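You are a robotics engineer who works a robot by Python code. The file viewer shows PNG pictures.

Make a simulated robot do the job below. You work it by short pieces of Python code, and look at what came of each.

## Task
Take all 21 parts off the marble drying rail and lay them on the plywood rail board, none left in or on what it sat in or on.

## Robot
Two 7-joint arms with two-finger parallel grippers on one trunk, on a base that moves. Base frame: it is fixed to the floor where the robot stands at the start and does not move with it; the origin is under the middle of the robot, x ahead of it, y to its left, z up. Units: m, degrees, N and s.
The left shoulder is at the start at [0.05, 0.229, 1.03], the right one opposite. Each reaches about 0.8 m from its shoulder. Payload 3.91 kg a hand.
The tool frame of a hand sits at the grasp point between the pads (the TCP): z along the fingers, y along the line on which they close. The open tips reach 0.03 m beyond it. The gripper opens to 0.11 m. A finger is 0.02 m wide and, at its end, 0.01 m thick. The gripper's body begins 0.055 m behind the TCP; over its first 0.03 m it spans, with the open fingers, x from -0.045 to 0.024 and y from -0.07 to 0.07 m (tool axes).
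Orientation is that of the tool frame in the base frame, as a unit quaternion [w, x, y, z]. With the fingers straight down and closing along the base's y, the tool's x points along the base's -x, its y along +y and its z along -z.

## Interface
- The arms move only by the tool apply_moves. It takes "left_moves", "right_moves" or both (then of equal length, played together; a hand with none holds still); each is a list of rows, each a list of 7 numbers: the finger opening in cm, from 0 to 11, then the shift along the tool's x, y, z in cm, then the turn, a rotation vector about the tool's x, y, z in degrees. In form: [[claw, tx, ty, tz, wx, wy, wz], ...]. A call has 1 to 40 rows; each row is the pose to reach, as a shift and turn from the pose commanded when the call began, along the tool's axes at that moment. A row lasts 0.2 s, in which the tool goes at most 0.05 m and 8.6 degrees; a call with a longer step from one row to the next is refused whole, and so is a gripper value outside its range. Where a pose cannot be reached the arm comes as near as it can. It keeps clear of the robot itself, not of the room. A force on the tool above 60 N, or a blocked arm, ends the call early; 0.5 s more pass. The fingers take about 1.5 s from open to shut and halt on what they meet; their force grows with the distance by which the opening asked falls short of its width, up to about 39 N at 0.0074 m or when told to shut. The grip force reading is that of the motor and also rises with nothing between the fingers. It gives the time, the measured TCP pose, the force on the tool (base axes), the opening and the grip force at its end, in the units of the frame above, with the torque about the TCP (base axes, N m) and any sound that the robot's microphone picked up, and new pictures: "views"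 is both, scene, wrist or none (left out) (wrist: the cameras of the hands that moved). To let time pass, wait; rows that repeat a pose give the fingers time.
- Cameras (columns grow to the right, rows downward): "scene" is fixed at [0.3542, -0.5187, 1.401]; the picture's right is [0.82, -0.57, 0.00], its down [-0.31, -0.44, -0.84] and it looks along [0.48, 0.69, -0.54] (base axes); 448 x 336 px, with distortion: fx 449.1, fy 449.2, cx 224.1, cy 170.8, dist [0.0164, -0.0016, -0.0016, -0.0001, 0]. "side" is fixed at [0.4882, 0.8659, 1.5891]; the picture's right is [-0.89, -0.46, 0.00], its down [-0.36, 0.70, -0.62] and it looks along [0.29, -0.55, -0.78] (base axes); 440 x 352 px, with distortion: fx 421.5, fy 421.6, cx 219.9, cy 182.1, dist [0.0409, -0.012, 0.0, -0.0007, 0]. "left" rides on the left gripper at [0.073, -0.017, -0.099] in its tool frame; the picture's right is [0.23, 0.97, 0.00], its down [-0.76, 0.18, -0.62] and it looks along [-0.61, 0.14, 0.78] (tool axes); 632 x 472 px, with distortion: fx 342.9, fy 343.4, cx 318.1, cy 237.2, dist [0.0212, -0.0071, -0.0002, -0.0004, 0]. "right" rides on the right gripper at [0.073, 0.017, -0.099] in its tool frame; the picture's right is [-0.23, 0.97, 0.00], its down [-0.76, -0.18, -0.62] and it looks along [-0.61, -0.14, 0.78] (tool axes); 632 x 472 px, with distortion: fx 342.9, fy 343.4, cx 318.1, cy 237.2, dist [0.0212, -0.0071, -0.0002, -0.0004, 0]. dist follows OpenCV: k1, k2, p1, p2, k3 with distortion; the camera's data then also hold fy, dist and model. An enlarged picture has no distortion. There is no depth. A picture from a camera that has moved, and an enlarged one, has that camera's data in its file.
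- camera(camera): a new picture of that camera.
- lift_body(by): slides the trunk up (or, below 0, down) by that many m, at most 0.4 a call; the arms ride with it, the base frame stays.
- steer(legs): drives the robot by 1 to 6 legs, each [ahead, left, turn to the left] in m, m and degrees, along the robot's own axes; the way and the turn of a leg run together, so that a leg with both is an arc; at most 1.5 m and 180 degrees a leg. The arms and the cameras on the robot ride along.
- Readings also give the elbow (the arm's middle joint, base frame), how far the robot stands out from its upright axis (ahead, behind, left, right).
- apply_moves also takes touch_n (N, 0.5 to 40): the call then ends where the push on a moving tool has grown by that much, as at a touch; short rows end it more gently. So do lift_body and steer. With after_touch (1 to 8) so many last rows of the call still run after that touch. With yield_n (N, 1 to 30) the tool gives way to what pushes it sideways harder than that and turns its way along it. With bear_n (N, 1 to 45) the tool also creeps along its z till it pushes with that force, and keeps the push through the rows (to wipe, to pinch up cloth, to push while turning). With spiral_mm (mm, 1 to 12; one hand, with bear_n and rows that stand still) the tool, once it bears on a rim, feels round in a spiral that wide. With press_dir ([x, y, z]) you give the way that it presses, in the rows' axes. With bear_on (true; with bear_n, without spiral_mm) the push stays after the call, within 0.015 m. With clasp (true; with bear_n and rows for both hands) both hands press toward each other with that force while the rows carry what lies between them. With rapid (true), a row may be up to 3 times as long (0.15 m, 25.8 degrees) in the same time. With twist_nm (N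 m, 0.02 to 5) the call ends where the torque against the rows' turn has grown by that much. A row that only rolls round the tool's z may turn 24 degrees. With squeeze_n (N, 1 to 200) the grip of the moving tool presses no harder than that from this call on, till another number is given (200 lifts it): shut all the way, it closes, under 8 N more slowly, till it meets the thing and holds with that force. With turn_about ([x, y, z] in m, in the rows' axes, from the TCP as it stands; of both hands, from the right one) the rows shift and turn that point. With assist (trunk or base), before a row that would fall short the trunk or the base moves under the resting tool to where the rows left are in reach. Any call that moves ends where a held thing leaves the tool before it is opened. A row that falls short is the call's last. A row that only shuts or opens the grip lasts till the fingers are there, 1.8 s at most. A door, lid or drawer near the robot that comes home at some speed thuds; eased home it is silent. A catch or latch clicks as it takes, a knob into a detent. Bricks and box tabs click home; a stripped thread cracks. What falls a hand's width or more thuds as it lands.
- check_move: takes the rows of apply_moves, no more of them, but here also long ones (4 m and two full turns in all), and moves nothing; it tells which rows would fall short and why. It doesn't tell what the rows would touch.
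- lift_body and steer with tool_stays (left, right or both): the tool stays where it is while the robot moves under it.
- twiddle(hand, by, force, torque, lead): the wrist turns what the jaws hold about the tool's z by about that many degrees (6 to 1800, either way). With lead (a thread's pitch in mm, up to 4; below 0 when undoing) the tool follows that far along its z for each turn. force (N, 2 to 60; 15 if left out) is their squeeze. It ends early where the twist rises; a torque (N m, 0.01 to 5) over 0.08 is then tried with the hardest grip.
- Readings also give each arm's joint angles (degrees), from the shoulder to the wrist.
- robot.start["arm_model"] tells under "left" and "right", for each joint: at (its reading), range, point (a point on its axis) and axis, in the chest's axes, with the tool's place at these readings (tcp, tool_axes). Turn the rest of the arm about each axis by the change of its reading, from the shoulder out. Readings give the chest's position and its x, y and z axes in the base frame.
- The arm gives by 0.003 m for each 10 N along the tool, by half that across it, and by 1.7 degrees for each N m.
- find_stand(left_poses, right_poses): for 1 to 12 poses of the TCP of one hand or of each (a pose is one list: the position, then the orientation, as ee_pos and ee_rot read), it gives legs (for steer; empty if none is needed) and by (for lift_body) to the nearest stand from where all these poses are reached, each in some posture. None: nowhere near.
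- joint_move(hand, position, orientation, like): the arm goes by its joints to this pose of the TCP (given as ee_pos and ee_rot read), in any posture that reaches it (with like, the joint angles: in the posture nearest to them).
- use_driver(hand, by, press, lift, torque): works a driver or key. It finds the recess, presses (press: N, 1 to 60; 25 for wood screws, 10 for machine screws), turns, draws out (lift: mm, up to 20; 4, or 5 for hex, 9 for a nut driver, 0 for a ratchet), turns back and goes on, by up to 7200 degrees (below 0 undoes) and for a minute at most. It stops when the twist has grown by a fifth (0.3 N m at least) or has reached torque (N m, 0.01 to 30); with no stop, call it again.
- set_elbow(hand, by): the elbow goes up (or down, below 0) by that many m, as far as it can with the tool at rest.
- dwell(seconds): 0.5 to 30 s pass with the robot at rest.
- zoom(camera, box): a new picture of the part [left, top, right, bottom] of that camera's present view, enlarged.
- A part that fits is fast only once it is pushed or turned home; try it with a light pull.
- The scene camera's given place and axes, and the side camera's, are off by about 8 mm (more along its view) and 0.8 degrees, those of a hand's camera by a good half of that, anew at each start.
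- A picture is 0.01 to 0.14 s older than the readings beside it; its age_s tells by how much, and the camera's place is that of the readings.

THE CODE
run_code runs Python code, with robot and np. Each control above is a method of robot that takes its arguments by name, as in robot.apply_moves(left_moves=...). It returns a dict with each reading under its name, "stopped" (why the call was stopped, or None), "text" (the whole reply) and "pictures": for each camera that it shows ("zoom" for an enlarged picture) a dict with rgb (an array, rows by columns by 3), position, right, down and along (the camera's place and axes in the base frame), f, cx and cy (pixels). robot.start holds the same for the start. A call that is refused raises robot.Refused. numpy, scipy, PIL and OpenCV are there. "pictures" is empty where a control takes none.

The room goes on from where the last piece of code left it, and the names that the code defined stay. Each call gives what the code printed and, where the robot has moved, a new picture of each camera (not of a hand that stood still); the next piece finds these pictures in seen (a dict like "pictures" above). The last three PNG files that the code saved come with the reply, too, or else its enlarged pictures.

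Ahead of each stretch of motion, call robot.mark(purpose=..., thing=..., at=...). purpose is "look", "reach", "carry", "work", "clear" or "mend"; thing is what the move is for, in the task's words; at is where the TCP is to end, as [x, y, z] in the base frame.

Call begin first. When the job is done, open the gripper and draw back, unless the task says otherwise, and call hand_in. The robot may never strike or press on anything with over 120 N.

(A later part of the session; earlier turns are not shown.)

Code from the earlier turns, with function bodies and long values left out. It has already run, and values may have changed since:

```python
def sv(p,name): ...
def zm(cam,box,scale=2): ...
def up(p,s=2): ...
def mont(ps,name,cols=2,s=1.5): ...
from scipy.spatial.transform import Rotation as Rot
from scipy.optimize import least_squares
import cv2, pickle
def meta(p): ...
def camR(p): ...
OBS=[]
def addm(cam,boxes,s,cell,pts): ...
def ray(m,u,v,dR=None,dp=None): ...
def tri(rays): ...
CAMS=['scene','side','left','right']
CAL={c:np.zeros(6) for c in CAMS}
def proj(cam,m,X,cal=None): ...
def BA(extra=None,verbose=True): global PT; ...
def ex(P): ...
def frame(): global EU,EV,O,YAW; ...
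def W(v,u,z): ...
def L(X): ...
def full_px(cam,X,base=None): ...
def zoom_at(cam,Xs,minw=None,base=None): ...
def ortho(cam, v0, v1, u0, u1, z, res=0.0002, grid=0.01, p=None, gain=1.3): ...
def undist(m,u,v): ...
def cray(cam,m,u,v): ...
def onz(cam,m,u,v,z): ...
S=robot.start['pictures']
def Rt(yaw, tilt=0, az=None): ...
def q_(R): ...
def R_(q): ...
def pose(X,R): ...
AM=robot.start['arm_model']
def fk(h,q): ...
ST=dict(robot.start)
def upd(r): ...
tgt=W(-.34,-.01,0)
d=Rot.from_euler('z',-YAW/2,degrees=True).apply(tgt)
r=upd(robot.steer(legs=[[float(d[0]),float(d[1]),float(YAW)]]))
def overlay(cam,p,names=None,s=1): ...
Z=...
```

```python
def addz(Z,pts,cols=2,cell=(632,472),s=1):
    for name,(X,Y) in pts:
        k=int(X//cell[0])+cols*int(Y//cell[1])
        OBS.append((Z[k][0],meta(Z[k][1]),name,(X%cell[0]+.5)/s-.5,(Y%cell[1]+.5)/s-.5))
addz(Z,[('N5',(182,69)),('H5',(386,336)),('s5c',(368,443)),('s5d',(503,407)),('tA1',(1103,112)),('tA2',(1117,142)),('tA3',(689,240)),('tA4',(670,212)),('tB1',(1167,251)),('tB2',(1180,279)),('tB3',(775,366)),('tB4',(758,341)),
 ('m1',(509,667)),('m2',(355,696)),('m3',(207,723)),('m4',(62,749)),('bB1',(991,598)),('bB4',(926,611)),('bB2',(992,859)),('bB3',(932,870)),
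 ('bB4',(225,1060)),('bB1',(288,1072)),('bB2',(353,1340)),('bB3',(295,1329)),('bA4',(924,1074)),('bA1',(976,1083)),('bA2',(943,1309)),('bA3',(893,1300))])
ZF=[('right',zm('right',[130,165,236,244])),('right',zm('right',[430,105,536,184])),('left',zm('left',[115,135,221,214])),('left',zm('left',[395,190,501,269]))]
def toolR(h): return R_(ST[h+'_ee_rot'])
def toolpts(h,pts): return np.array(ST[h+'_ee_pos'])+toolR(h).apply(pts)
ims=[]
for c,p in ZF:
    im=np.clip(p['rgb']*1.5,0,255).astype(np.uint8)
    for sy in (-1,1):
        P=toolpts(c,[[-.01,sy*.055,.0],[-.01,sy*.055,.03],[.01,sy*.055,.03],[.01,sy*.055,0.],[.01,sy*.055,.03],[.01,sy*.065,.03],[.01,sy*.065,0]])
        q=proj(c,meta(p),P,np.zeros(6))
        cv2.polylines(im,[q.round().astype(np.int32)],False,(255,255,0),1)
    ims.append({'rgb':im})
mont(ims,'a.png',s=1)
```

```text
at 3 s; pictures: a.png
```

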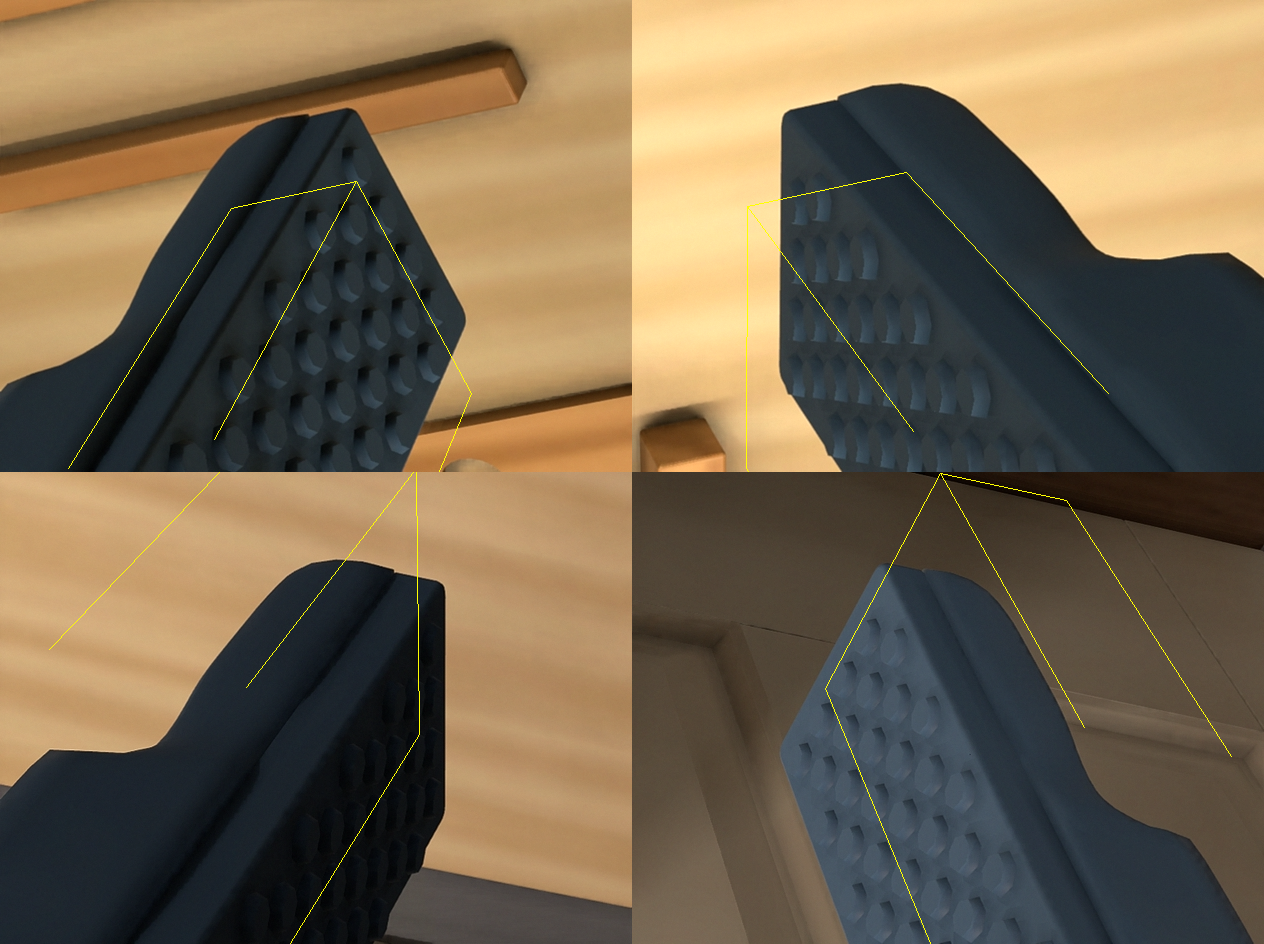

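```python
FOBS=[]
def addf(c,p,sx,sy,u,v,w):
    m=meta(p); R=toolR(c).as_matrix(); P=np.array(ST[c+'_ee_pos'])
    FOBS.append((c,m,R,P,sx,sy,u,v,w))
for k,sy,a,b in [(0,-1,(353,105),(468,321)),(1,1,(783,110),(780,378)),(2,-1,(445,583),(445,815)),(3,1,(881,562),(778,755))]:
    for sx,(X,Y) in ((1,a),(-1,b)): addf(ZF[k][0],ZF[k][1],sx,sy,X%632,Y%472,0.1102)
def vkey(o): return (o[0],)+tuple(np.round(o[1]['position'],4))
VC={}
def BA(verbose=True):
    global PT,FP,VC
    names=sorted({o[2] for o in OBS}); names=[n for n in names if sum(o[2]==n for o in OBS)>=2]
    X0=np.array([PT[n] if n in PT else tri([cray(o[0],o[1],o[3],o[4]) for o in OBS if o[2]==n]) for n in names])
    idx={n:i for i,n in enumerate(names)}
    ob=[o for o in OBS if o[2] in idx]
    views=sorted({vkey(o) for o in ob if o[0] in('left','right')}); nv=len(views)
    vi=np.array([views.index(vkey(o)) if o[0] in('left','right') else nv for o in ob])
    R0s=np.array([camR(o[1]) for o in ob]);P0=np.array([o[1]['position'] for o in ob]);ci=np.array([CAMS.index(o[0]) for o in ob]);pi=np.array([idx[o[2]] for o in ob])
    F=np.array([o[1]['f'] for o in ob]);C=np.array([[o[1]['cx'],o[1]['cy']] for o in ob]);UV=np.array([o[3:5] for o in ob])
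    n0=26+6*nv
    def rep(x):
        cal=x[:24].reshape(4,6);X=x[n0:].reshape(-1,3); vc=np.vstack([x[26:n0].reshape(-1,6),np.zeros(6)])
        dR=Rot.from_rotvec(cal[:,:3]).as_matrix(); vR=Rot.from_rotvec(vc[:,:3]).as_matrix()
        q=np.einsum('nji,nj->ni',vR[vi],X[pi]-P0-vc[vi,3:])
        q=np.einsum('nji,nj->ni',R0s,q)-cal[ci,3:]
        q=np.einsum('nji,nj->ni',dR[ci],q)
        return C+F[:,None]*q[:,:2]/q[:,2:]-UV
    def frep(x):
        cal=x[:24].reshape(4,6)
        return np.array([proj(c,m,P+R@np.array([sx*x[24],sy*w/2,x[25]]),cal[CAMS.index(c)])-[u,v] for c,m,R,P,sx,sy,u,v,w in FOBS])
    def f(x):
        cal=x[:24].reshape(4,6);X=x[n0:].reshape(-1,3); vc=x[26:n0].reshape(-1,6)
        r=[(rep(x)/np.maximum(1.0,F[:,None]*0.0006)).ravel(),frep(x).ravel()/3,[(x[24]-.01)/.001,(x[25]-.03)/.001]]
        for i,c in enumerate(CAMS):
            k=1 if i<2 else .6
            r.append(cal[i,:3]/np.radians(.5*k)); r.append(cal[i,3:]/(.005*k))
        for i,v in enumerate(views):
            k=2.5 if v[1]<.4 else 1
            r.append(vc[i,:3]/np.radians(.1*k)); r.append(vc[i,3:]/(.0008*k))
        r.append(np.array(ex({n:X[idx[n]] for n in names})))
        return np.concatenate(r)
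    x0=np.r_[np.concatenate([CAL[c] for c in CAMS]),.01,.03,np.concatenate([VC.get(v,np.zeros(6)) for v in views]),X0.ravel()]
    s=least_squares(f,x0,loss='soft_l1',f_scale=3,x_scale='jac',max_nfev=40)
    for i,c in enumerate(CAMS): CAL[c]=s.x[6*i:6*i+6]
    PT={n:s.x[n0:].reshape(-1,3)[idx[n]] for n in names}; FP=s.x[24:26]
    VC={v:s.x[26+6*i:32+6*i] for i,v in enumerate(views)}
    e=np.linalg.norm(rep(s.x),axis=1); frame()
    if verbose:
        print('rms',np.sqrt((e**2).mean()),[(o[0],o[2],round(float(x),1)) for o,x in zip(ob,e) if x>3.5],'fing',np.abs(frep(s.x)).max(),FP)
        for c in CAMS: print(c,np.degrees(CAL[c][:3]).round(2),(CAL[c][3:]*1000).round(1))
        for v in views: print(v[0],np.array(v[1:]),np.degrees(VC[v][:3]).round(2),(VC[v][3:]*1000).round(1))
        print(YAW,PT['N3'])
BA()
for n in ['N1','N2','N3','N4','N5','P1','P5','w2a','w2b','s1a','s1c','m1','m6']: print(n,(L(PT[n])*1000).round(1),end='; ')
```

```text
rms 0.7163681599066253 [] fing 1.994212227434673 [0.0097 0.0301]
scene [-0.29 -0.03  1.01] [0.4 6.2 2.2]
side [-0.55 -0.15 -0.31] [  4.5   6.1 -10.6]
left [-0.16 -0.02 -0.25] [ 1.4 -5.7 -8.5]
right [-0.18 -0.41  0.01] [0.2 4.8 3.4]
left [0.346  0.321  1.1748] [-0.05 -0.11  0.1 ] [ 1.8  0.8 -0.5]
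left [0.7243 0.5308 1.1746] [-0.02 -0.04  0.01] [ 0.3 -0.3  0.1]
right [ 0.3393 -0.0368  1.1019] [-0.04 -0.11  0.1 ] [0.3 0.2 0.9]
right [0.6872 0.1736 1.1031] [-0.04  0.03 -0.02] [-0.4 -0.  -0.1]
-5.188431116991494 [0.686  0.2142 0.8134]
N1 [ -0.  238.8 794.4]; N2 [  0.1 167.2 813.4]; N3 [  0.    0.  813.4]; N4 [  -0.  -167.4  813.4]; N5 [  -0.  -223.4  794.6]; P1 [-28.  239.2 783.7]; P5 [ -28.1 -223.1  783.9]; w2a [-27.9 111.5 796.2]; w2b [ -0.  111.4 796.1]; s1a [-36.8 228.6 782.1]; s1c [ 45.8 250.  782. ]; m1 [ 252.3 -102.   772.1]; m6 [ 252.4 -331.3  772.2];
at 3 s; pictures: none, as the robot has not moved
```

```python
from scipy.spatial.transform import Slerp
CMD={h:[np.array(ST[h+'_ee_pos'],float),toolR(h),11.0] for h in('left','right')}
TIP=0.030
def T(v,u,ztip): return W(v/1000,u/1000,ztip/1000+TIP)   # TCP for fingertips at that height, mm in the rail frame
def plan(h,wps,acc=0.5):
    # wps: dicts p, R, g (cm), v (m/s on the way to it), r (corner radius at it)
    P=[CMD[h][0]];Rs=[CMD[h][1]];G=[CMD[h][2]];V=[];RR=[0]
    for w in wps:
        P.append(np.array(w.get('p',P[-1]),float));Rs.append(w.get('R',Rs[-1]));G.append(w.get('g',G[-1]));V.append(w.get('v',.22));RR.append(w.get('r',.02))
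    n=len(V);Ls=[max(np.linalg.norm(P[i+1]-P[i]),1e-6) for i in range(n)]
    s=np.linspace(0,n,n*200+1);k=np.minimum(s.astype(int),n-1);fr=s-k
    PA=np.array(P);X=PA[k]+(PA[k+1]-PA[k])*fr[:,None]
    for i in range(1,n):
        a=min(RR[i],Ls[i-1]*(.5 if i>1 else .9))/Ls[i-1];b=min(RR[i],Ls[i]*(.5 if i<n-1 else .9))/Ls[i]
        if a<=0 or b<=0: continue
        m=(s>i-a)&(s<i+b);t=np.where(s[m]<i,.5*(s[m]-i+a)/a,.5+.5*(s[m]-i)/b)[:,None]
        A=P[i]+(P[i-1]-P[i])*a;B=P[i]+(P[i+1]-P[i])*b
        X[m]=(1-t)**2*A+2*t*(1-t)*P[i]+t**2*B
    sl=Slerp(np.arange(n+1),Rot.concatenate(Rs));RA=sl(s)
    ds=np.maximum(np.linalg.norm(np.diff(X,axis=0),axis=1),1e-7);da=np.degrees((RA[:-1].inv()*RA[1:]).magnitude())
    GA=np.interp(s,np.arange(n+1),G);dg=np.abs(np.diff(GA))
    dt=np.maximum.reduce([ds/np.array(V)[k[:-1]],da/40.,dg/6.5]);v=ds/dt
    v[0]=min(v[0],.02);v[-1]=min(v[-1],.02)
    for i in range(1,len(v)): v[i]=min(v[i],np.sqrt(v[i-1]**2+2*acc*ds[i]))
    for i in range(len(v)-2,-1,-1): v[i]=min(v[i],np.sqrt(v[i+1]**2+2*acc*.6*ds[i]))
    t=np.r_[0,np.cumsum(ds/v)];N=max(1,int(np.ceil(t[-1]/.2)))
    ts=np.linspace(0,t[-1],N+1)[1:];ss=np.interp(ts,t,s)
    return [(np.array([np.interp(x,s,X[:,j]) for j in range(3)]),sl(min(x,n)),float(np.interp(x,s,GA))) for x in ss]
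def rows(h,tr):
    p0,R0,_=CMD[h]
    return [[float(np.clip(g,0,11))]+[float(a) for a in R0.inv().apply(p-p0)*100]+[float(a) for a in np.degrees((R0.inv()*R).as_rotvec())] for p,R,g in tr]
def yawof(R): y=R.apply([0,1,0]); return np.degrees(np.arctan2(-y[0],y[1]))
def rep(h,r=None):
    p=np.array(ST[h+'_ee_pos']); l=L(p)*1000; l[2]-=TIP*1000; R=toolR(h)
    print(h,'t',ST['t'],'tip',l.round(1),'err',((L(p)-L(CMD[h][0]))*1000).round(1),'yaw',round(yawof(R)-YAW,1),'z',R.apply([0,0,1])[:2].round(3),'F',ST[h+'_contact_force'],'M',ST[h+'_moment'],'w',ST[h+'_gripper_width'],'gf',ST[h+'_grip_force'],'j',ST[h+'_joint angles'],'stop',ST['stopped'])
    if r is not None:
        ex_=[l for l in r['text'].split('\n') if not l.startswith(('t:','left_','right_','trunk','robot x','stands','chest'))]
        if ex_: print('   ',' | '.join(ex_))
def sync(h,g=None):
    R=toolR(h); CMD[h]=[np.array(ST[h+'_ee_pos'],float),R,CMD[h][2] if g is None else g]
def run(h,tr,**kw):
    r=None
    while tr:
        part,tr=tr[:40],tr[40:]
        r=upd(robot.apply_moves(**{h+'_moves':rows(h,part)},**kw))
        if r['stopped']:
            sync(h,part[-1][2]); rep(h,r); return r
        CMD[h]=list(part[-1])
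    rep(h,r); return r
def go(h,wps,**kw): return run(h,plan(h,wps),**kw)
def chk(h,wps):
    tr=plan(h,wps); print(len(tr),robot.check_move(**{h+'_moves':rows(h,tr[:40])})['text'])
def mark(purpose,thing,p): robot.mark(purpose=purpose,thing=thing,at=[round(float(a),4) for a in p])
def RY(a): return Rt(YAW+a)
wp=[dict(p=T(0,-223.4,860),R=RY(0),g=4.0,r=.04),dict(p=T(0,-223.4,818),v=.1)]
chk('right',wp)
chk('left',[dict(p=T(0,238.8,860),R=RY(0),g=4.0,r=.04),dict(p=T(0,238.8,818),v=.1)])
```

```text
10 every row is in reach
10 every row is in reach
at 3 s; pictures: scene, side
```

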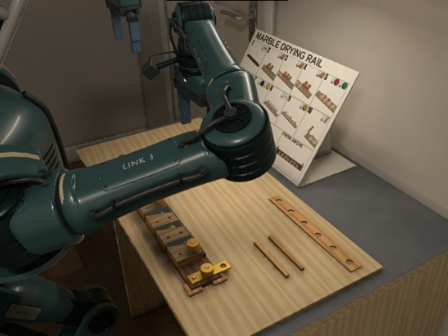

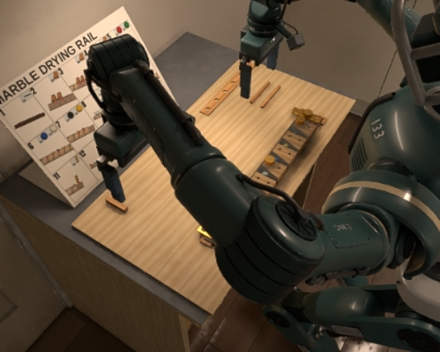

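```python
mark('reach','thumb nut of the right strap',T(0,-223.4,786))
r=go('right',[dict(p=T(0,-223.4,860),R=RY(0),g=4.0,r=.04),dict(p=T(0,-223.4,812),v=.1)])
def hz(h,Xs,minw=None): return zoom_at(h,Xs,minw)
Z=[('right',hz('right',[W(.05,-.24,.78),W(-.04,-.2,.78),W(.05,-.2,.78),W(-.04,-.24,.78)])),('right',hz('right',[PT['N4'],PT['w7a'],PT['w6a'],PT['w6b'],PT['w5b']],200))]
mont([overlay(c,p) for c,p in Z],'a.png',s=1)
```

```text
right t 5.3 tip [  -1.  -224.8  812.3] err [-1.  -1.4  0.3] yaw 0.0 z [ 0.002 -0.002] F [0.5, 0.0, 1.1] M [0.0, 0.0, -0.01] w 0.0406 gf 0.0 j [89.9, 62.9, -90.1, 132.5, -90.2, 90.0, -110.0] stop None
    right joints allow a turn about the tool's z of: [280.0, -60.0]
at 5 s; pictures: scene, right, side, a.png
```

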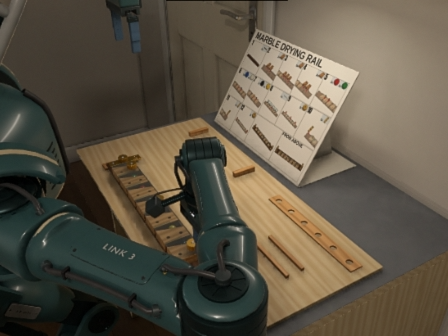

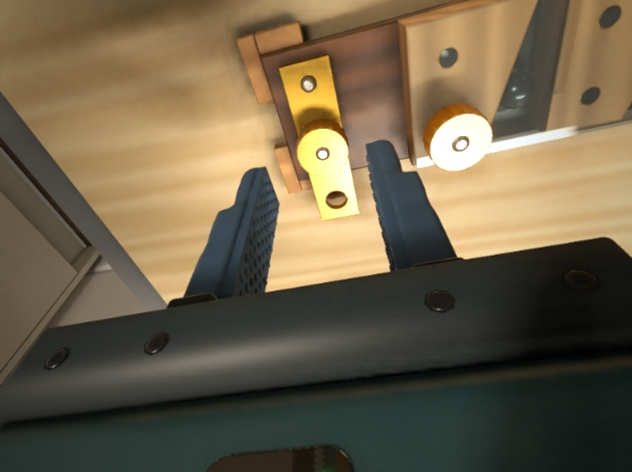

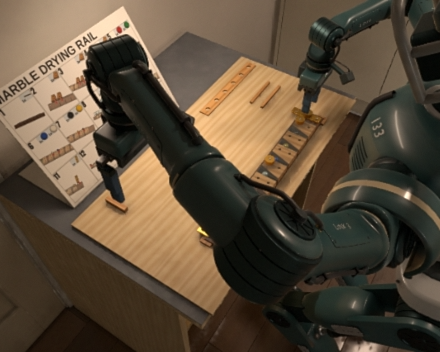

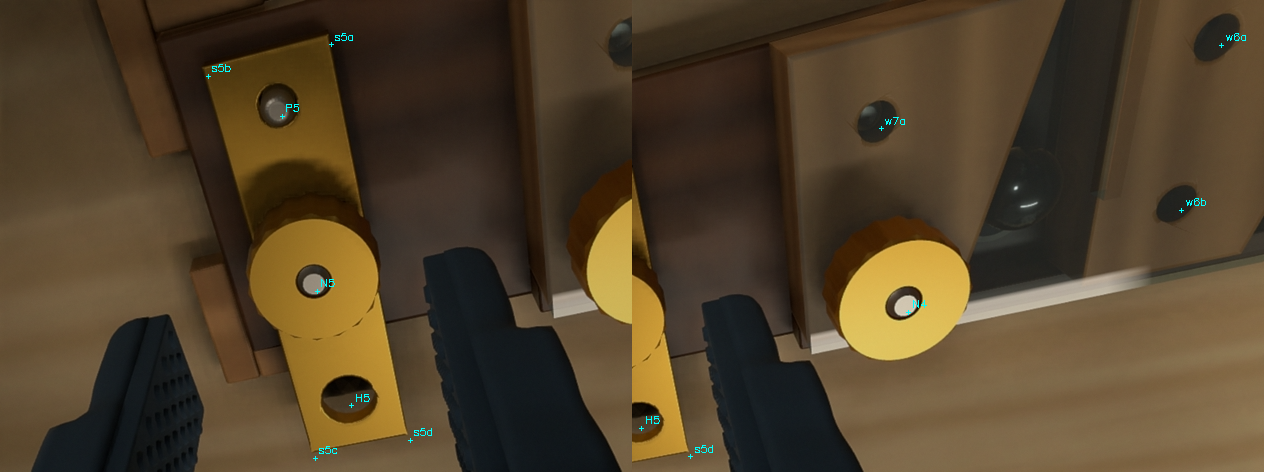

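```python
pk=[('s5b',(203,68)),('s5a',(327,34)),('P5',(278,108)),('N5',(313,283)),('H5',(349,398)),('s5c',(312,451)),('s5d',(407,433)),('w7a',(877,121)),('N4',(904,305)),('w6a',(1217,37)),('w6b',(1176,203))]
addz(Z,pk)
BA()
def truepose(h,Z):
    m=meta(Z[0][1]); v=VC[(h,)+tuple(np.round(m['position'],4))]; dR=Rot.from_rotvec(v[:3]); c=np.array(m['position'])
    return c+v[3:]+dR.apply(np.array(ST[h+'_ee_pos'])-c), dR*toolR(h)
p,R=truepose('right',Z); print((L(p)-L(CMD['right'][0]))*1000, L(p)*1000,R.apply([0,0,1]))
for sx,sy,uv in [(1,-1,(167,315)),(-1,-1,(204,415)),(1,1,(423,257))]:
    o,d=cray('right',meta(Z[0][1]),*uv); Ri=toolR('right').inv(); o=Ri.apply(o-np.array(ST['right_ee_pos'])); d=Ri.apply(d)
    print((o+d*(sx*FP[0]-o[0])/d[0])*1000)
for n in ['N1','N2','N3','N4','N5','P1','P5','w2a','w2b','s5a','s5c','m1','m6']: print(n,(L(PT[n])*1000).round(1),end='; ')
mont([zoom_at('side',[PT['N5']+[0,0,.02]]),zm('right',[480,40,586,119])],'a.png',s=1.3)
```

```text
rms 0.7107018754316693 [] fing 1.786550557776991 [0.0097 0.0301]
scene [-0.27 -0.01  1.02] [-0.   7.5  1.7]
side [-0.58 -0.11 -0.31] [  4.    6.1 -11.3]
left [-0.12  0.01 -0.23] [ 1.3 -5.6 -8.5]
right [-0.16 -0.43  0.02] [0.2 4.8 3.4]
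left [0.346  0.321  1.1748] [-0.05 -0.09  0.09] [ 1.4  0.8 -0.4]
left [0.7243 0.5308 1.1746] [-0.01 -0.03  0.01] [ 0.2 -0.2  0.1]
right [ 0.3393 -0.0368  1.1019] [-0.04 -0.06  0.08] [-0.3  0.1  0.8]
right [0.5927 0.0143 0.941 ] [-0.01 -0.04  0.  ] [0.5 0.  0.3]
right [0.6872 0.1736 1.1031] [-0.03  0.06 -0.04] [-0.6 -0.1 -0.3]
-5.225548541567929 [0.6856 0.214  0.8127]
[-0.4734 -1.3263  0.6571] [   0.0605 -224.5663  842.6571] [ 0.0027 -0.0022 -1.    ]
[  9.6754 -20.9991  28.3689]
[ -9.6754 -20.8414  27.724 ]
[ 9.6754 20.5417 28.695 ]
N1 [ -0.1 239.1 793.6]; N2 [  0.1 167.4 812.6]; N3 [  0.    0.  812.7]; N4 [   0.1 -167.7  812.6]; N5 [  -0.1 -223.6  793.8]; P1 [-28.1 239.5 783. ]; P5 [ -28.1 -223.3  783.2]; w2a [-28.  111.7 795.4]; w2b [ -0.1 111.5 795.4]; s5a [ -36.8 -212.7  781.2]; s5c [  45.7 -234.5  781. ]; m1 [ 252.4 -101.8  771.3]; m6 [ 252.6 -331.4  771.3];
at 5 s; pictures: a.png
```

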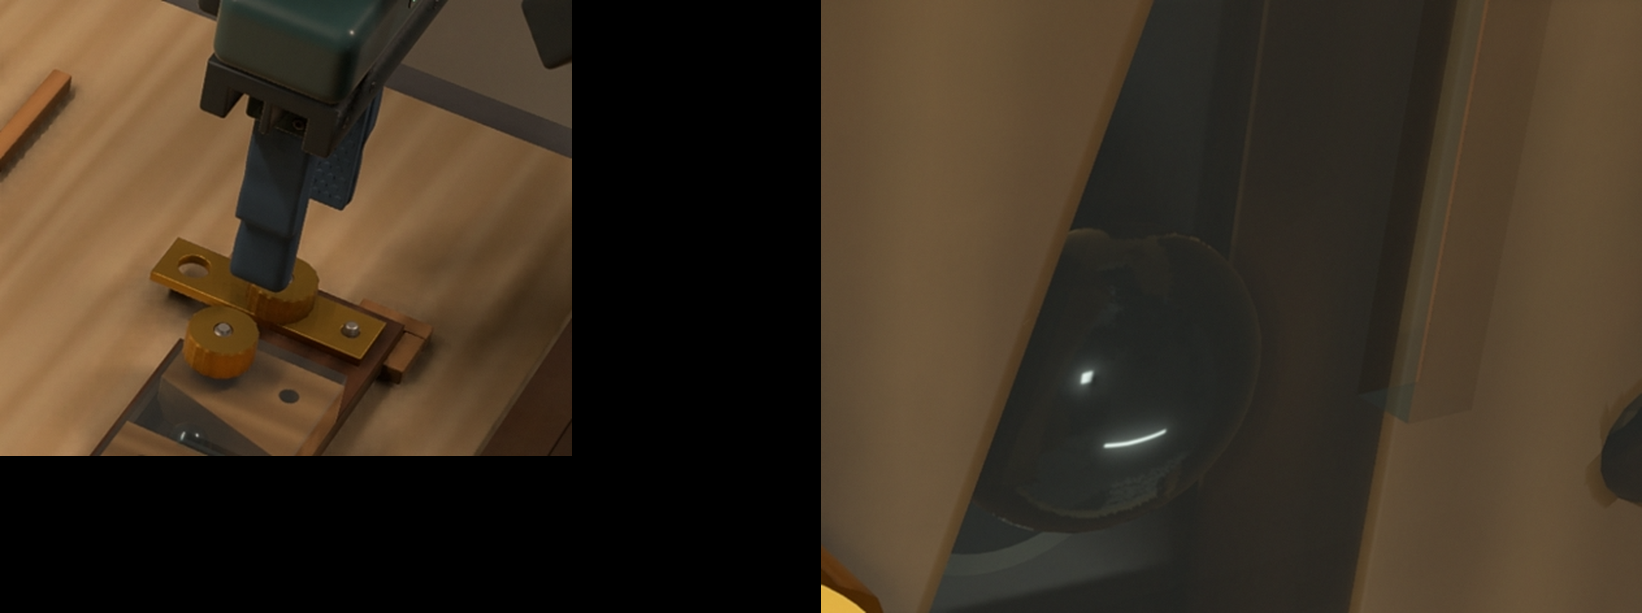

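```python
ZF=[('right',zm('right',[210,150,316,229])),('right',zm('right',[335,125,441,204]))]
ims=[]
for c,p in ZF:
    im=np.clip(p['rgb']*1.8,0,255).astype(np.uint8)
    for sy in (-1,1):
        y=sy*.0203
        P=toolpts(c,[[-.0097,y,.0],[-.0097,y,.03],[.0097,y,.03],[.0097,y,0.],[.0097,y,.03],[.0097,y+sy*.01,.03],[.0097,y+sy*.01,0]])
        q=proj(c,meta(p),P)
        cv2.polylines(im,[q.round().astype(np.int32)],False,(255,255,0),1)
    ims.append({'rgb':im})
mont(ims,'a.png',s=1)
```

```text
at 5 s; pictures: a.png
```

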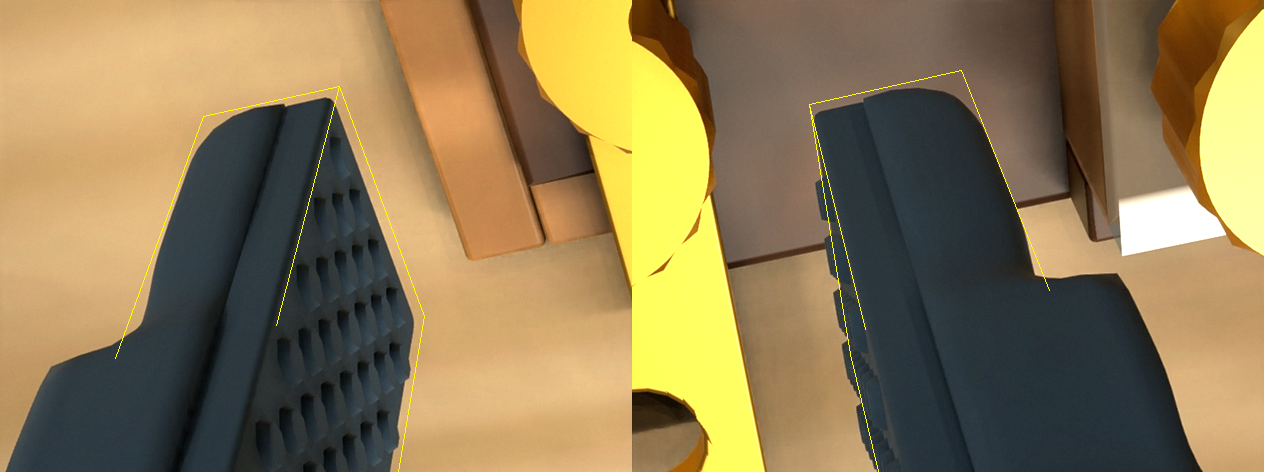

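```python
addf('right',ZF[0][1],1,-1,333,96,.0404);addf('right',ZF[0][1],-1,-1,415,320,.0404);addf('right',ZF[1][1],1,1,181,112,.0404)
F0=list(FOBS)
for d in (0.0003,0.0006,0.0009):
    FOBS[:]=[f[:8]+(f[8]+2*d,) for f in F0]
    print('d',d); BA()
    p,R=truepose('right',Z); print((L(p)-L(CMD['right'][0]))*1000, L(p)*1000,L(PT['N5'])*1000)
```

```text
d 0.0003
rms 0.7084852892936366 [] fing 5.744719354067058 [0.0096 0.0302]
scene [-0.27 -0.    1.03] [-0.6  7.1  1.4]
side [-0.57 -0.11 -0.29] [  4.2   6.4 -11.5]
left [-0.11  0.02 -0.22] [ 1.3 -5.5 -9.1]
right [-0.19 -0.48  0.02] [0.5 4.6 2.9]
left [0.346  0.321  1.1748] [-0.06 -0.1   0.08] [ 1.4  1.  -0.7]
left [0.7243 0.5308 1.1746] [-0.01 -0.03  0.  ] [ 0.2 -0.2  0. ]
right [ 0.3393 -0.0368  1.1019] [-0.02 -0.06  0.09] [-0.3  0.2  0.8]
right [0.5927 0.0143 0.941 ] [-0.01 -0.04  0.01] [ 0.4 -0.1  0.4]
right [0.6872 0.1736 1.1031] [-0.02  0.06 -0.03] [-0.6 -0.1 -0.3]
-5.237717244987327 [0.6852 0.2142 0.813 ]
[-0.5067 -1.3871  0.7284] [   0.4622 -224.7177  842.7284] [  -0.0614 -223.5441  794.1406]
d 0.0006
rms 0.709493706927716 [] fing 5.183763381339077 [0.0097 0.0303]
scene [-0.27 -0.    1.03] [-1.1  6.7  1.2]
side [-0.57 -0.1  -0.29] [  4.6   6.2 -11.9]
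left [-0.11  0.02 -0.22] [ 1.3 -5.5 -9.9]
right [-0.18 -0.49  0.02] [0.5 4.7 2.1]
left [0.346  0.321  1.1748] [-0.06 -0.1   0.08] [ 1.5  1.1 -0.6]
left [0.7243 0.5308 1.1746] [-0.   -0.03  0.  ] [ 0.2 -0.2  0. ]
right [ 0.3393 -0.0368  1.1019] [-0.02 -0.06  0.09] [-0.2  0.3  0.8]
right [0.5927 0.0143 0.941 ] [-0.01 -0.04  0.01] [ 0.4 -0.1  0.4]
right [0.6872 0.1736 1.1031] [-0.02  0.07 -0.03] [-0.6 -0.1 -0.4]
-5.238963417949343 [0.6847 0.2142 0.8138]
[-0.5092 -1.3896  0.7325] [   0.9087 -224.7348  842.7325] [  -0.0665 -223.4696  794.8784]
d 0.0009
rms 0.7106257320648561 [] fing 5.400796378223276 [0.0097 0.0305]
scene [-0.26 -0.    1.03] [-1.5  6.3  1. ]
side [-0.57 -0.1  -0.29] [  4.9   5.9 -12.3]
left [-0.11  0.02 -0.22] [  1.3  -5.5 -10.7]
right [-0.17 -0.49  0.02] [0.5 4.8 1.3]
left [0.346  0.321  1.1748] [-0.05 -0.11  0.09] [ 1.6  1.2 -0.6]
left [0.7243 0.5308 1.1746] [-0.   -0.03  0.  ] [ 0.2 -0.2  0. ]
right [ 0.3393 -0.0368  1.1019] [-0.02 -0.07  0.09] [-0.1  0.3  0.8]
right [0.5927 0.0143 0.941 ] [-0.01 -0.04  0.01] [ 0.4 -0.1  0.4]
right [0.6872 0.1736 1.1031] [-0.03  0.07 -0.03] [-0.6 -0.1 -0.4]
-5.240789640487498 [0.6843 0.2143 0.8145]
[-0.5122 -1.391   0.7351] [   1.361  -224.7498  842.7351] [  -0.0718 -223.3943  795.6228]
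at 5 s; pictures: none, as the robot has not moved
```

```python
FOBS[:]=[f[:8]+(f[8]+.001,) for f in F0]; BA(False)
p,R=truepose('right',Z); CMD['right'][0]=p; CMD['right'][1]=R
def lp(n): return L(PT[n])*1000
v,u,z=lp('N5'); print(v,u,z,lp('P5'),lp('s5a'))
mark('reach','thumb nut of the right strap',T(v,u,786.5))
go('right',[dict(p=T(v,u,803),R=RY(0),g=3.4,v=.06),dict(p=T(v,u,786.5),v=.06)])
mark('work','thumb nut of the right strap',T(v,u,791))
r=upd(robot.twiddle(hand='right',by=-720,force=20,torque=0.5,lead=-1.0)); print(r['text'])
mont([zoom_at('side',[PT['N5']+[0,0,.01]]),zoom_at('right',[PT['N5']],200)],'a.png',s=1.3)
```

```text
-0.06479582200342958 -223.49461465848879 794.6311431636431 [ -28.0569 -223.1885  783.9931] [ -36.8284 -212.5749  782.0717]
right t 6.3 tip [  -1.2 -222.9  786.1] err [-1.2  0.5 -0.4] yaw 0.1 z [ 0.002 -0.002] F [-0.1, 0.3, 0.0] M [-0.01, -0.02, -0.01] w 0.0335 gf 0.0 j [86.5, 62.3, -92.2, 132.6, -94.8, 87.3, -109.2] stop None
    right joints allow a turn about the tool's z of: [280.0, -60.0]
t: 60.2
left_ee_pos: [0.7991, 0.5417, 1.0759]
left_ee_rot: [0.0, 0.042, 0.999, 0.0]
left_contact_force: [0.1, 0.6, 0.3]
left_mean force: [0.15, 0.17, 0.14]
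left_moment: [0.03, 0.01, 0.0]
left_gripper_width: 0.1103
left_grip_force: 0.1
left_joint angles: [-20.6, 132.3, 34.7, 92.7, 129.5, -94.2, 24.8]
left_elbow: [0.5308, 0.6753, 1.2319]
right_ee_pos: [0.6636, -0.007, 0.8193]
right_ee_rot: [-0.004, 0.044, 0.999, -0.003]
right_contact_force: [0.1, -0.2, 1.0]
right_mean force: [0.05, 0.07, -0.07]
right_moment: [-0.01, 0.0, -0.01]
right_gripper_width: 0.0385
right_grip_force: 0.1
right_joint angles: [61.6, 59.4, -63.8, 132.3, -99.4, 100.8, -111.1]
right_elbow: [0.5193, -0.2632, 0.9587]
trunk travel left (down, up): [-0.253, 0.25]
robot x, y, heading: [0.3561, 0.2411, -5.0]
stands out: [0.464, 0.295, 0.524, 0.552]
chest position: [0.351, 0.2382, 1.0332]
chest axes: [[0.9964, -0.0846, 0.0], [0.0846, 0.9964, 0.0], [0.0, 0.0, 1.0]]
fingers rolled: -720.0
strokes: 5
at 60 s; pictures: scene, right, side, a.png
```

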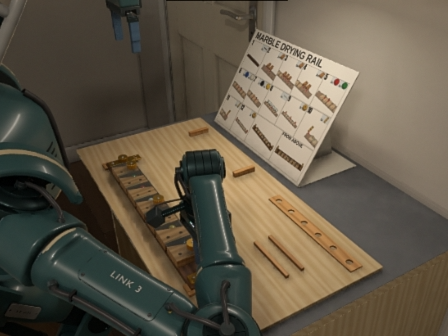

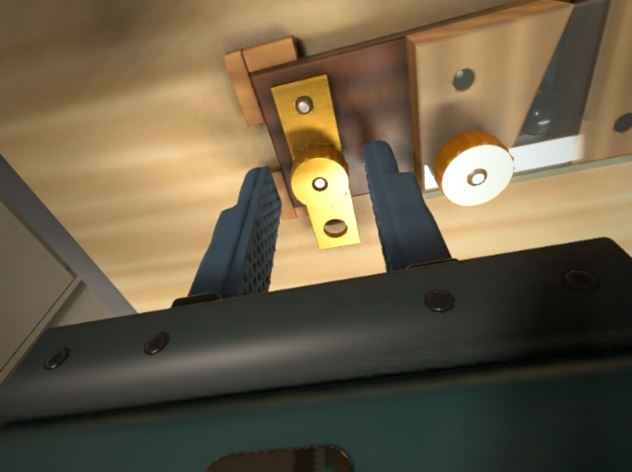

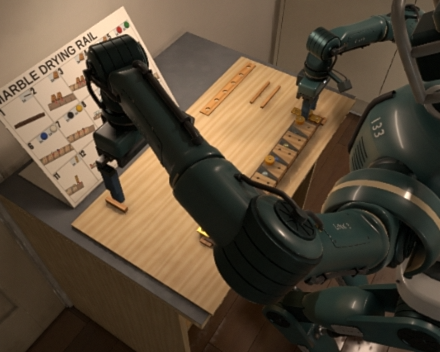

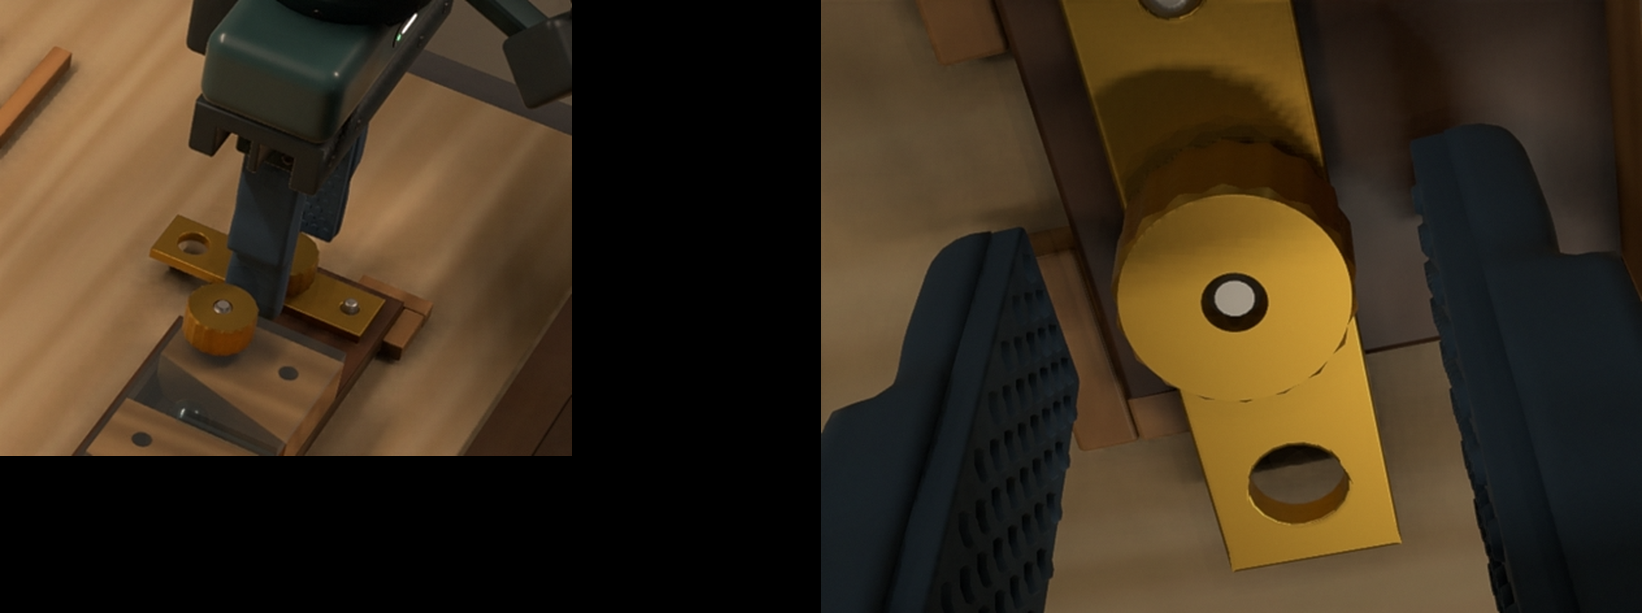

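```python
def axis_z(cam,p,u,v,X):
    o,d=cray(cam,meta(p),u,v); t=((X-o)[:2]@d[:2])/(d[:2]@d[:2]); return (o+d*t)[2]*1000
p2=zoom_at('right',[PT['N5']],200)
def fitcirc(p,seed,tol=25):
    hsv=p['rgb'].astype(int); 
    return None
print('before: nut',axis_z('right',Z[0][1],313.5,280.5,PT['N5']),'stud',axis_z('right',Z[0][1],313,283,PT['N5']))
print('now: nut',axis_z('right',p2,(1234-821)/1.3,302/1.3,PT['N5']),'stud',axis_z('right',p2,(1234-821)/1.3,298/1.3,PT['N5']))
Z=[('right',zoom_at('right',[PT['N5'],PT['P5'],PT['H5']],220)),('right',zoom_at('right',[PT['N4'],PT['w7a'],PT['w6b']],220))]
mont([overlay(c,p) for c,p in Z],'a.png',s=1)
```

```text
before: nut 792.0314272028775 stud 793.0815817471469
now: nut 793.3829345573178 stud 792.5688442387693
at 60 s; pictures: a.png
```

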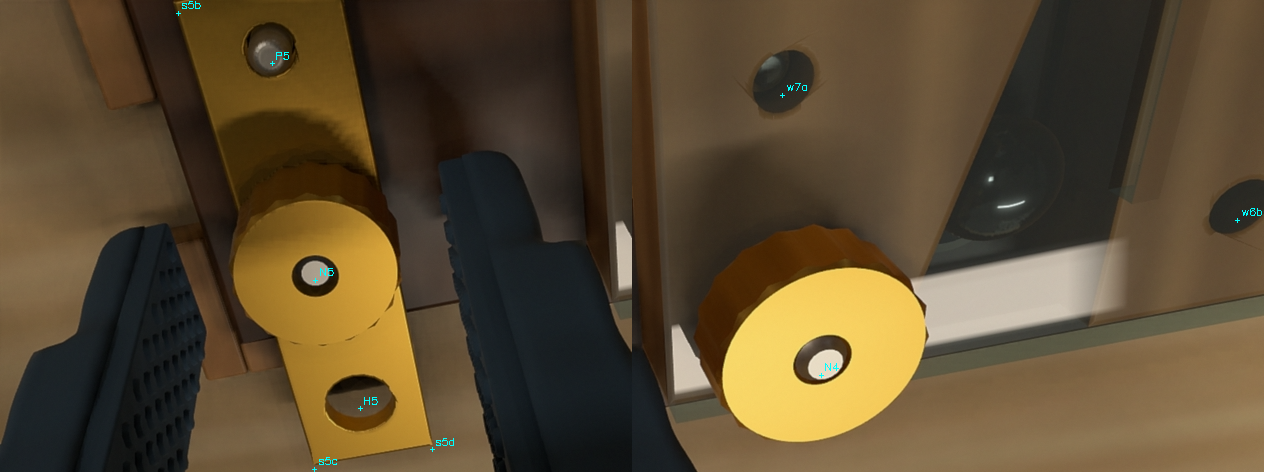

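```python
import time
t0=time.time()
def tw(h,by=-1800,**kw):
    t0=time.time()
    a=dict(force=20,torque=0.5,lead=-1.0); a.update(kw)
    r=upd(robot.twiddle(hand=h,by=by,**a)); sync(h,ST[h+'_gripper_width']*100); rep(h,r); print('wall',round(time.time()-t0)); return r
mark('work','thumb nut of the right strap',T(v,u,794))
r=tw('right')
mont([zoom_at('side',[PT['N5']+[0,0,.01]]),zoom_at('right',[PT['N5']],200)],'a.png',s=1.)
```

```text
right t 127.3 tip [  -1.4 -224.5  792.5] err [0. 0. 0.] yaw 40.6 z [ 0.002 -0.006] F [-0.1, 0.3, 0.5] M [-0.01, 0.07, 0.0] w 0.0371 gf 0.1 j [58.1, 59.0, -59.1, 132.8, -100.1, 102.8, -152.0] stop None
    fingers rolled: -940.0 | strokes: 6
wall 85
at 127 s; pictures: scene, right, side, a.png
```

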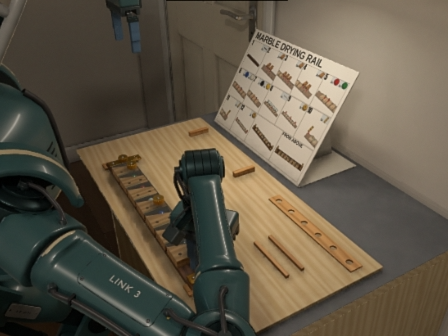

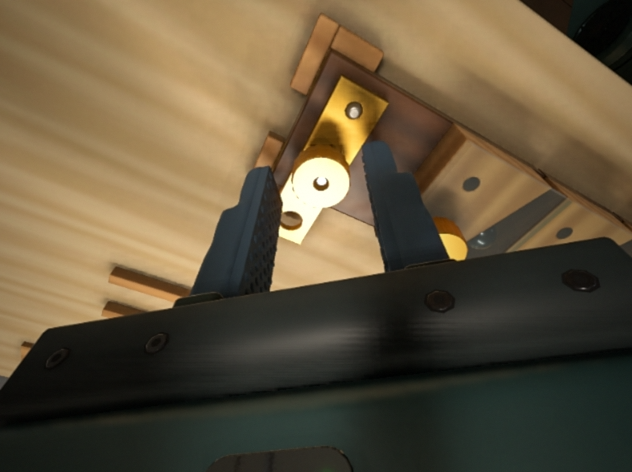

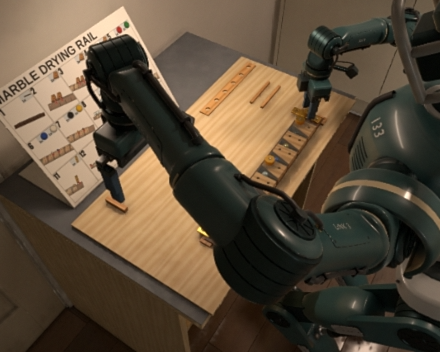

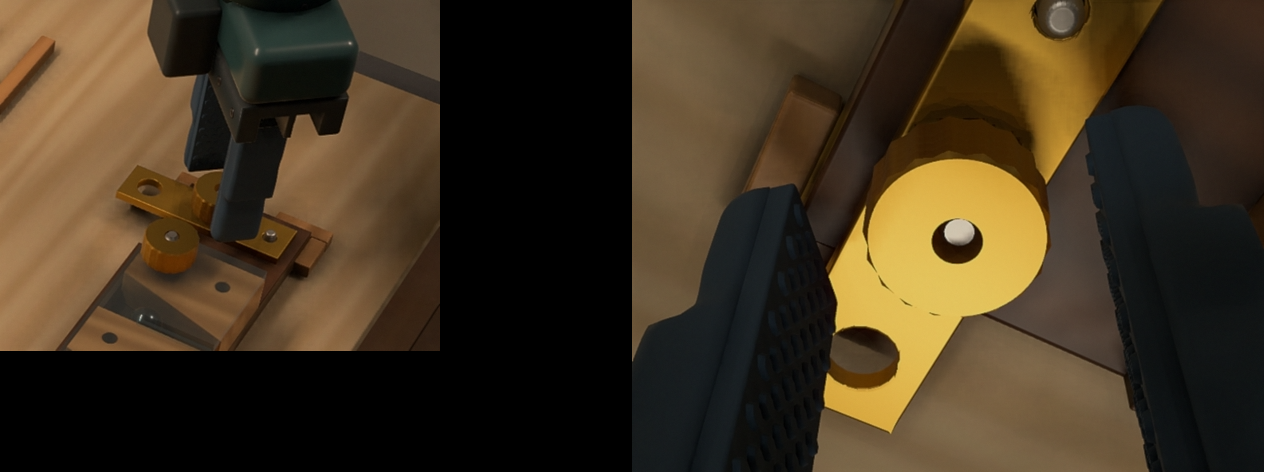

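```python
def pnp(h,Z,pk,cols=2,cell=(632,472),apply=True):
    ob=[]
    for name,(X,Y) in pk:
        k=int(X//cell[0])+cols*int(Y//cell[1]); ob.append((meta(Z[k][1]),PT[name] if isinstance(name,str) else name,np.array([X%cell[0],Y%cell[1]])))
    c=np.array(ob[0][0]['position'])
    def f(x):
        dR=Rot.from_rotvec(x[:3]); r=[(proj(h,m,c+dR.inv().apply(P-c-x[3:]))-uv)/1.2 for m,P,uv in ob]
        return np.r_[np.concatenate(r),x[:3]/np.radians(.08),x[3:]/.0015]
    s=least_squares(f,np.zeros(6),x_scale='jac'); x=s.x; dR=Rot.from_rotvec(x[:3])
    p=c+x[3:]+dR.apply(np.array(ST[h+'_ee_pos'])-c); R=dR*toolR(h)
    l=L(p)*1000; l[2]-=TIP*1000
    print('pnp tip',l.round(1),'corr vs reading',((L(p)-L(ST[h+'_ee_pos']))*1000).round(1),'vs cmd',((L(p)-L(CMD[h][0]))*1000).round(1),'res',np.abs(s.fun[:-6]).max().round(1),'z',R.apply([0,0,1])[:2].round(4))
    if apply: CMD[h][0]=p; CMD[h][1]=R
    return p,R
Z=[('right',zoom_at('right',[PT['N5'],PT['P5'],PT['H5'],PT['s5a'],PT['s5b'],PT['s5d']],250)),('right',zoom_at('right',[PT['w7a'],PT['w6a']],200))]
mont([overlay(c,p) for c,p in Z],'a.png',s=1)
```

```text
at 127 s; pictures: a.png
```

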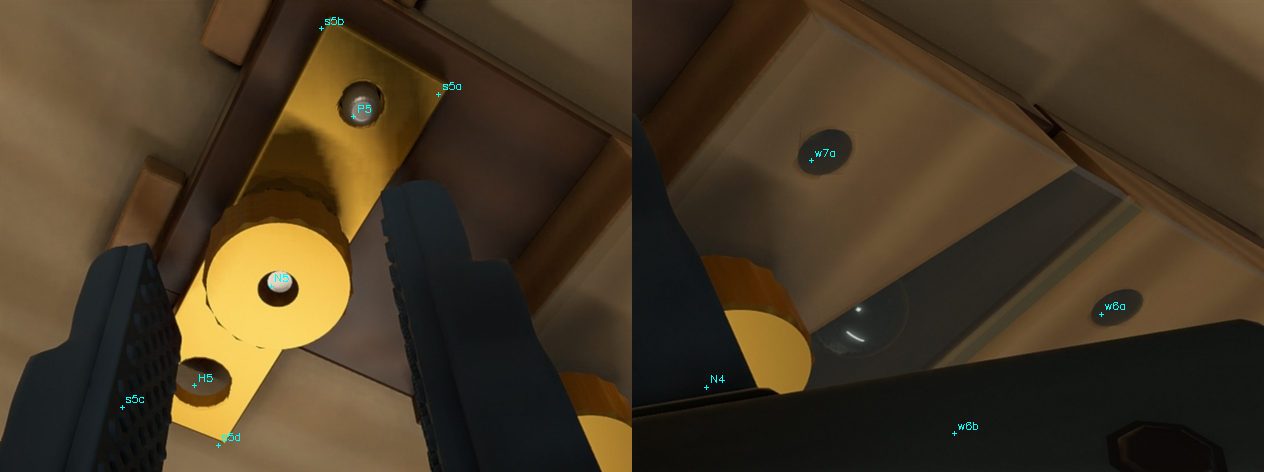

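```python
p,R=pnp('right',Z,[('P5',(362,109)),('N5',(280,282)),('w7a',(825,152)),('w6a',(1116,307)),('s5d',(226,440)),('s5a',(447,86))])
print('nut',axis_z('right',Z[0][1],278,289,PT['N5']),'stud',axis_z('right',Z[0][1],280,282,PT['N5']))
```

```text
pnp tip [   0.3 -225.3  792.4] corr vs reading [ 1.7 -0.8 -0.1] vs cmd [ 1.7 -0.8 -0.1] res 1.5 z [ 0.0021 -0.0057]
nut 795.7045580957819 stud 793.3737526469289
at 127 s; pictures: none, as the robot has not moved
```

```python
mark('work','thumb nut of the right strap',T(v,u,793))
go('right',[dict(p=T(0,-224,789),R=RY(40.6),g=3.6,v=.03)])
r=tw('right',lead=-0.7)
Z=[('right',zoom_at('right',[PT['N5'],PT['P5'],PT['H5'],PT['s5a'],PT['s5b'],PT['s5d']],250)),('side',zoom_at('side',[PT['N5']+[0,0,.01]]))]
mont([overlay(c,p) for c,p in Z],'a.png',s=1)
```

```text
right t 128.1 tip [  -1.3 -223.3  788. ] err [-1.3  0.7 -1. ] yaw 40.6 z [-0.005  0.003] F [-0.2, -1.2, 0.2] M [0.0, -0.03, -0.02] w 0.0364 gf 0.0 j [57.7, 58.7, -59.4, 132.3, -100.2, 102.4, -152.2] stop None
    right joints allow a turn about the tool's z of: [320.0, -20.0]
right t 192.8 tip [   0.1 -222.6  789.8] err [0. 0. 0.] yaw 6.3 z [-0.004  0.002] F [-1.0, -0.1, -0.3] M [0.02, -0.02, 0.01] w 0.0369 gf 0.0 j [56.6, 57.9, -57.9, 132.3, -100.6, 103.6, -117.7] stop None
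    fingers rolled: -686.0 | strokes: 6
wall 76
at 193 s; pictures: scene, right, side, a.png
```

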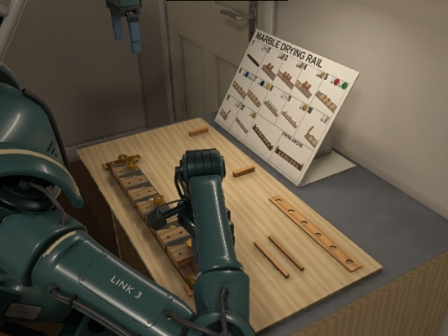

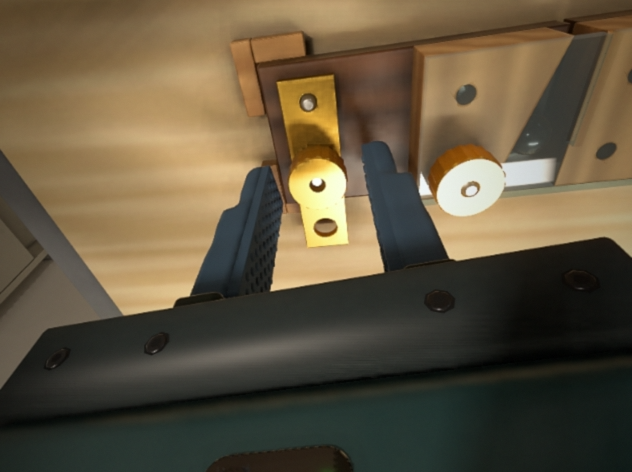

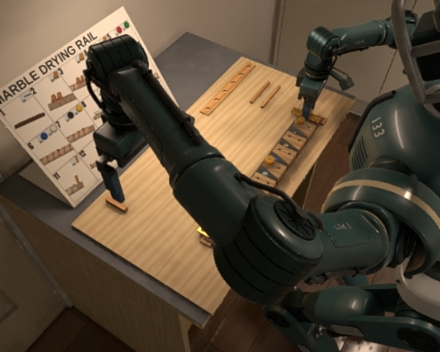

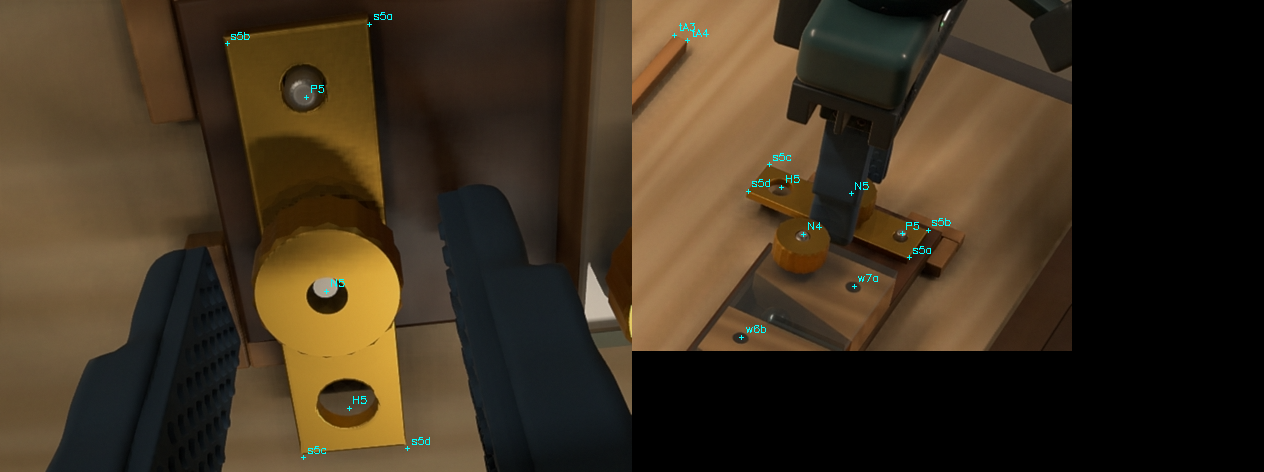

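```python
p2=zoom_at('right',[PT['N5']+[0,0,.002]],106)
def ring(cam,p,X,r,col=(0,255,255),im=None):
    im=p['rgb'].copy() if im is None else im
    a=np.linspace(0,2*np.pi,48,endpoint=False); q=proj(cam,meta(p),X+r*np.c_[np.cos(a),np.sin(a),0*a])
    for x in q: cv2.circle(im,(int(round(x[0])),int(round(x[1]))),1,col,-1)
    return im
mont([p2,zoom_at('scene',[PT['N5']+[0,0,.01]]),zoom_at('left',[PT['N5']])][:1],'a.png',s=1.5,cols=1)
print(meta(p2))
```

```text
{'position': array([0.5901, 0.0089, 0.9191]), 'right': array([ 0.2095,  0.9778, -0.002 ]), 'down': array([ 0.7674, -0.1632,  0.62  ]), 'along': array([ 0.6059, -0.1314, -0.7846]), 'f': 2046.1, 'cx': 322.4, 'cy': 543.5, 'age_s': 0.048}
at 193 s; pictures: a.png
```

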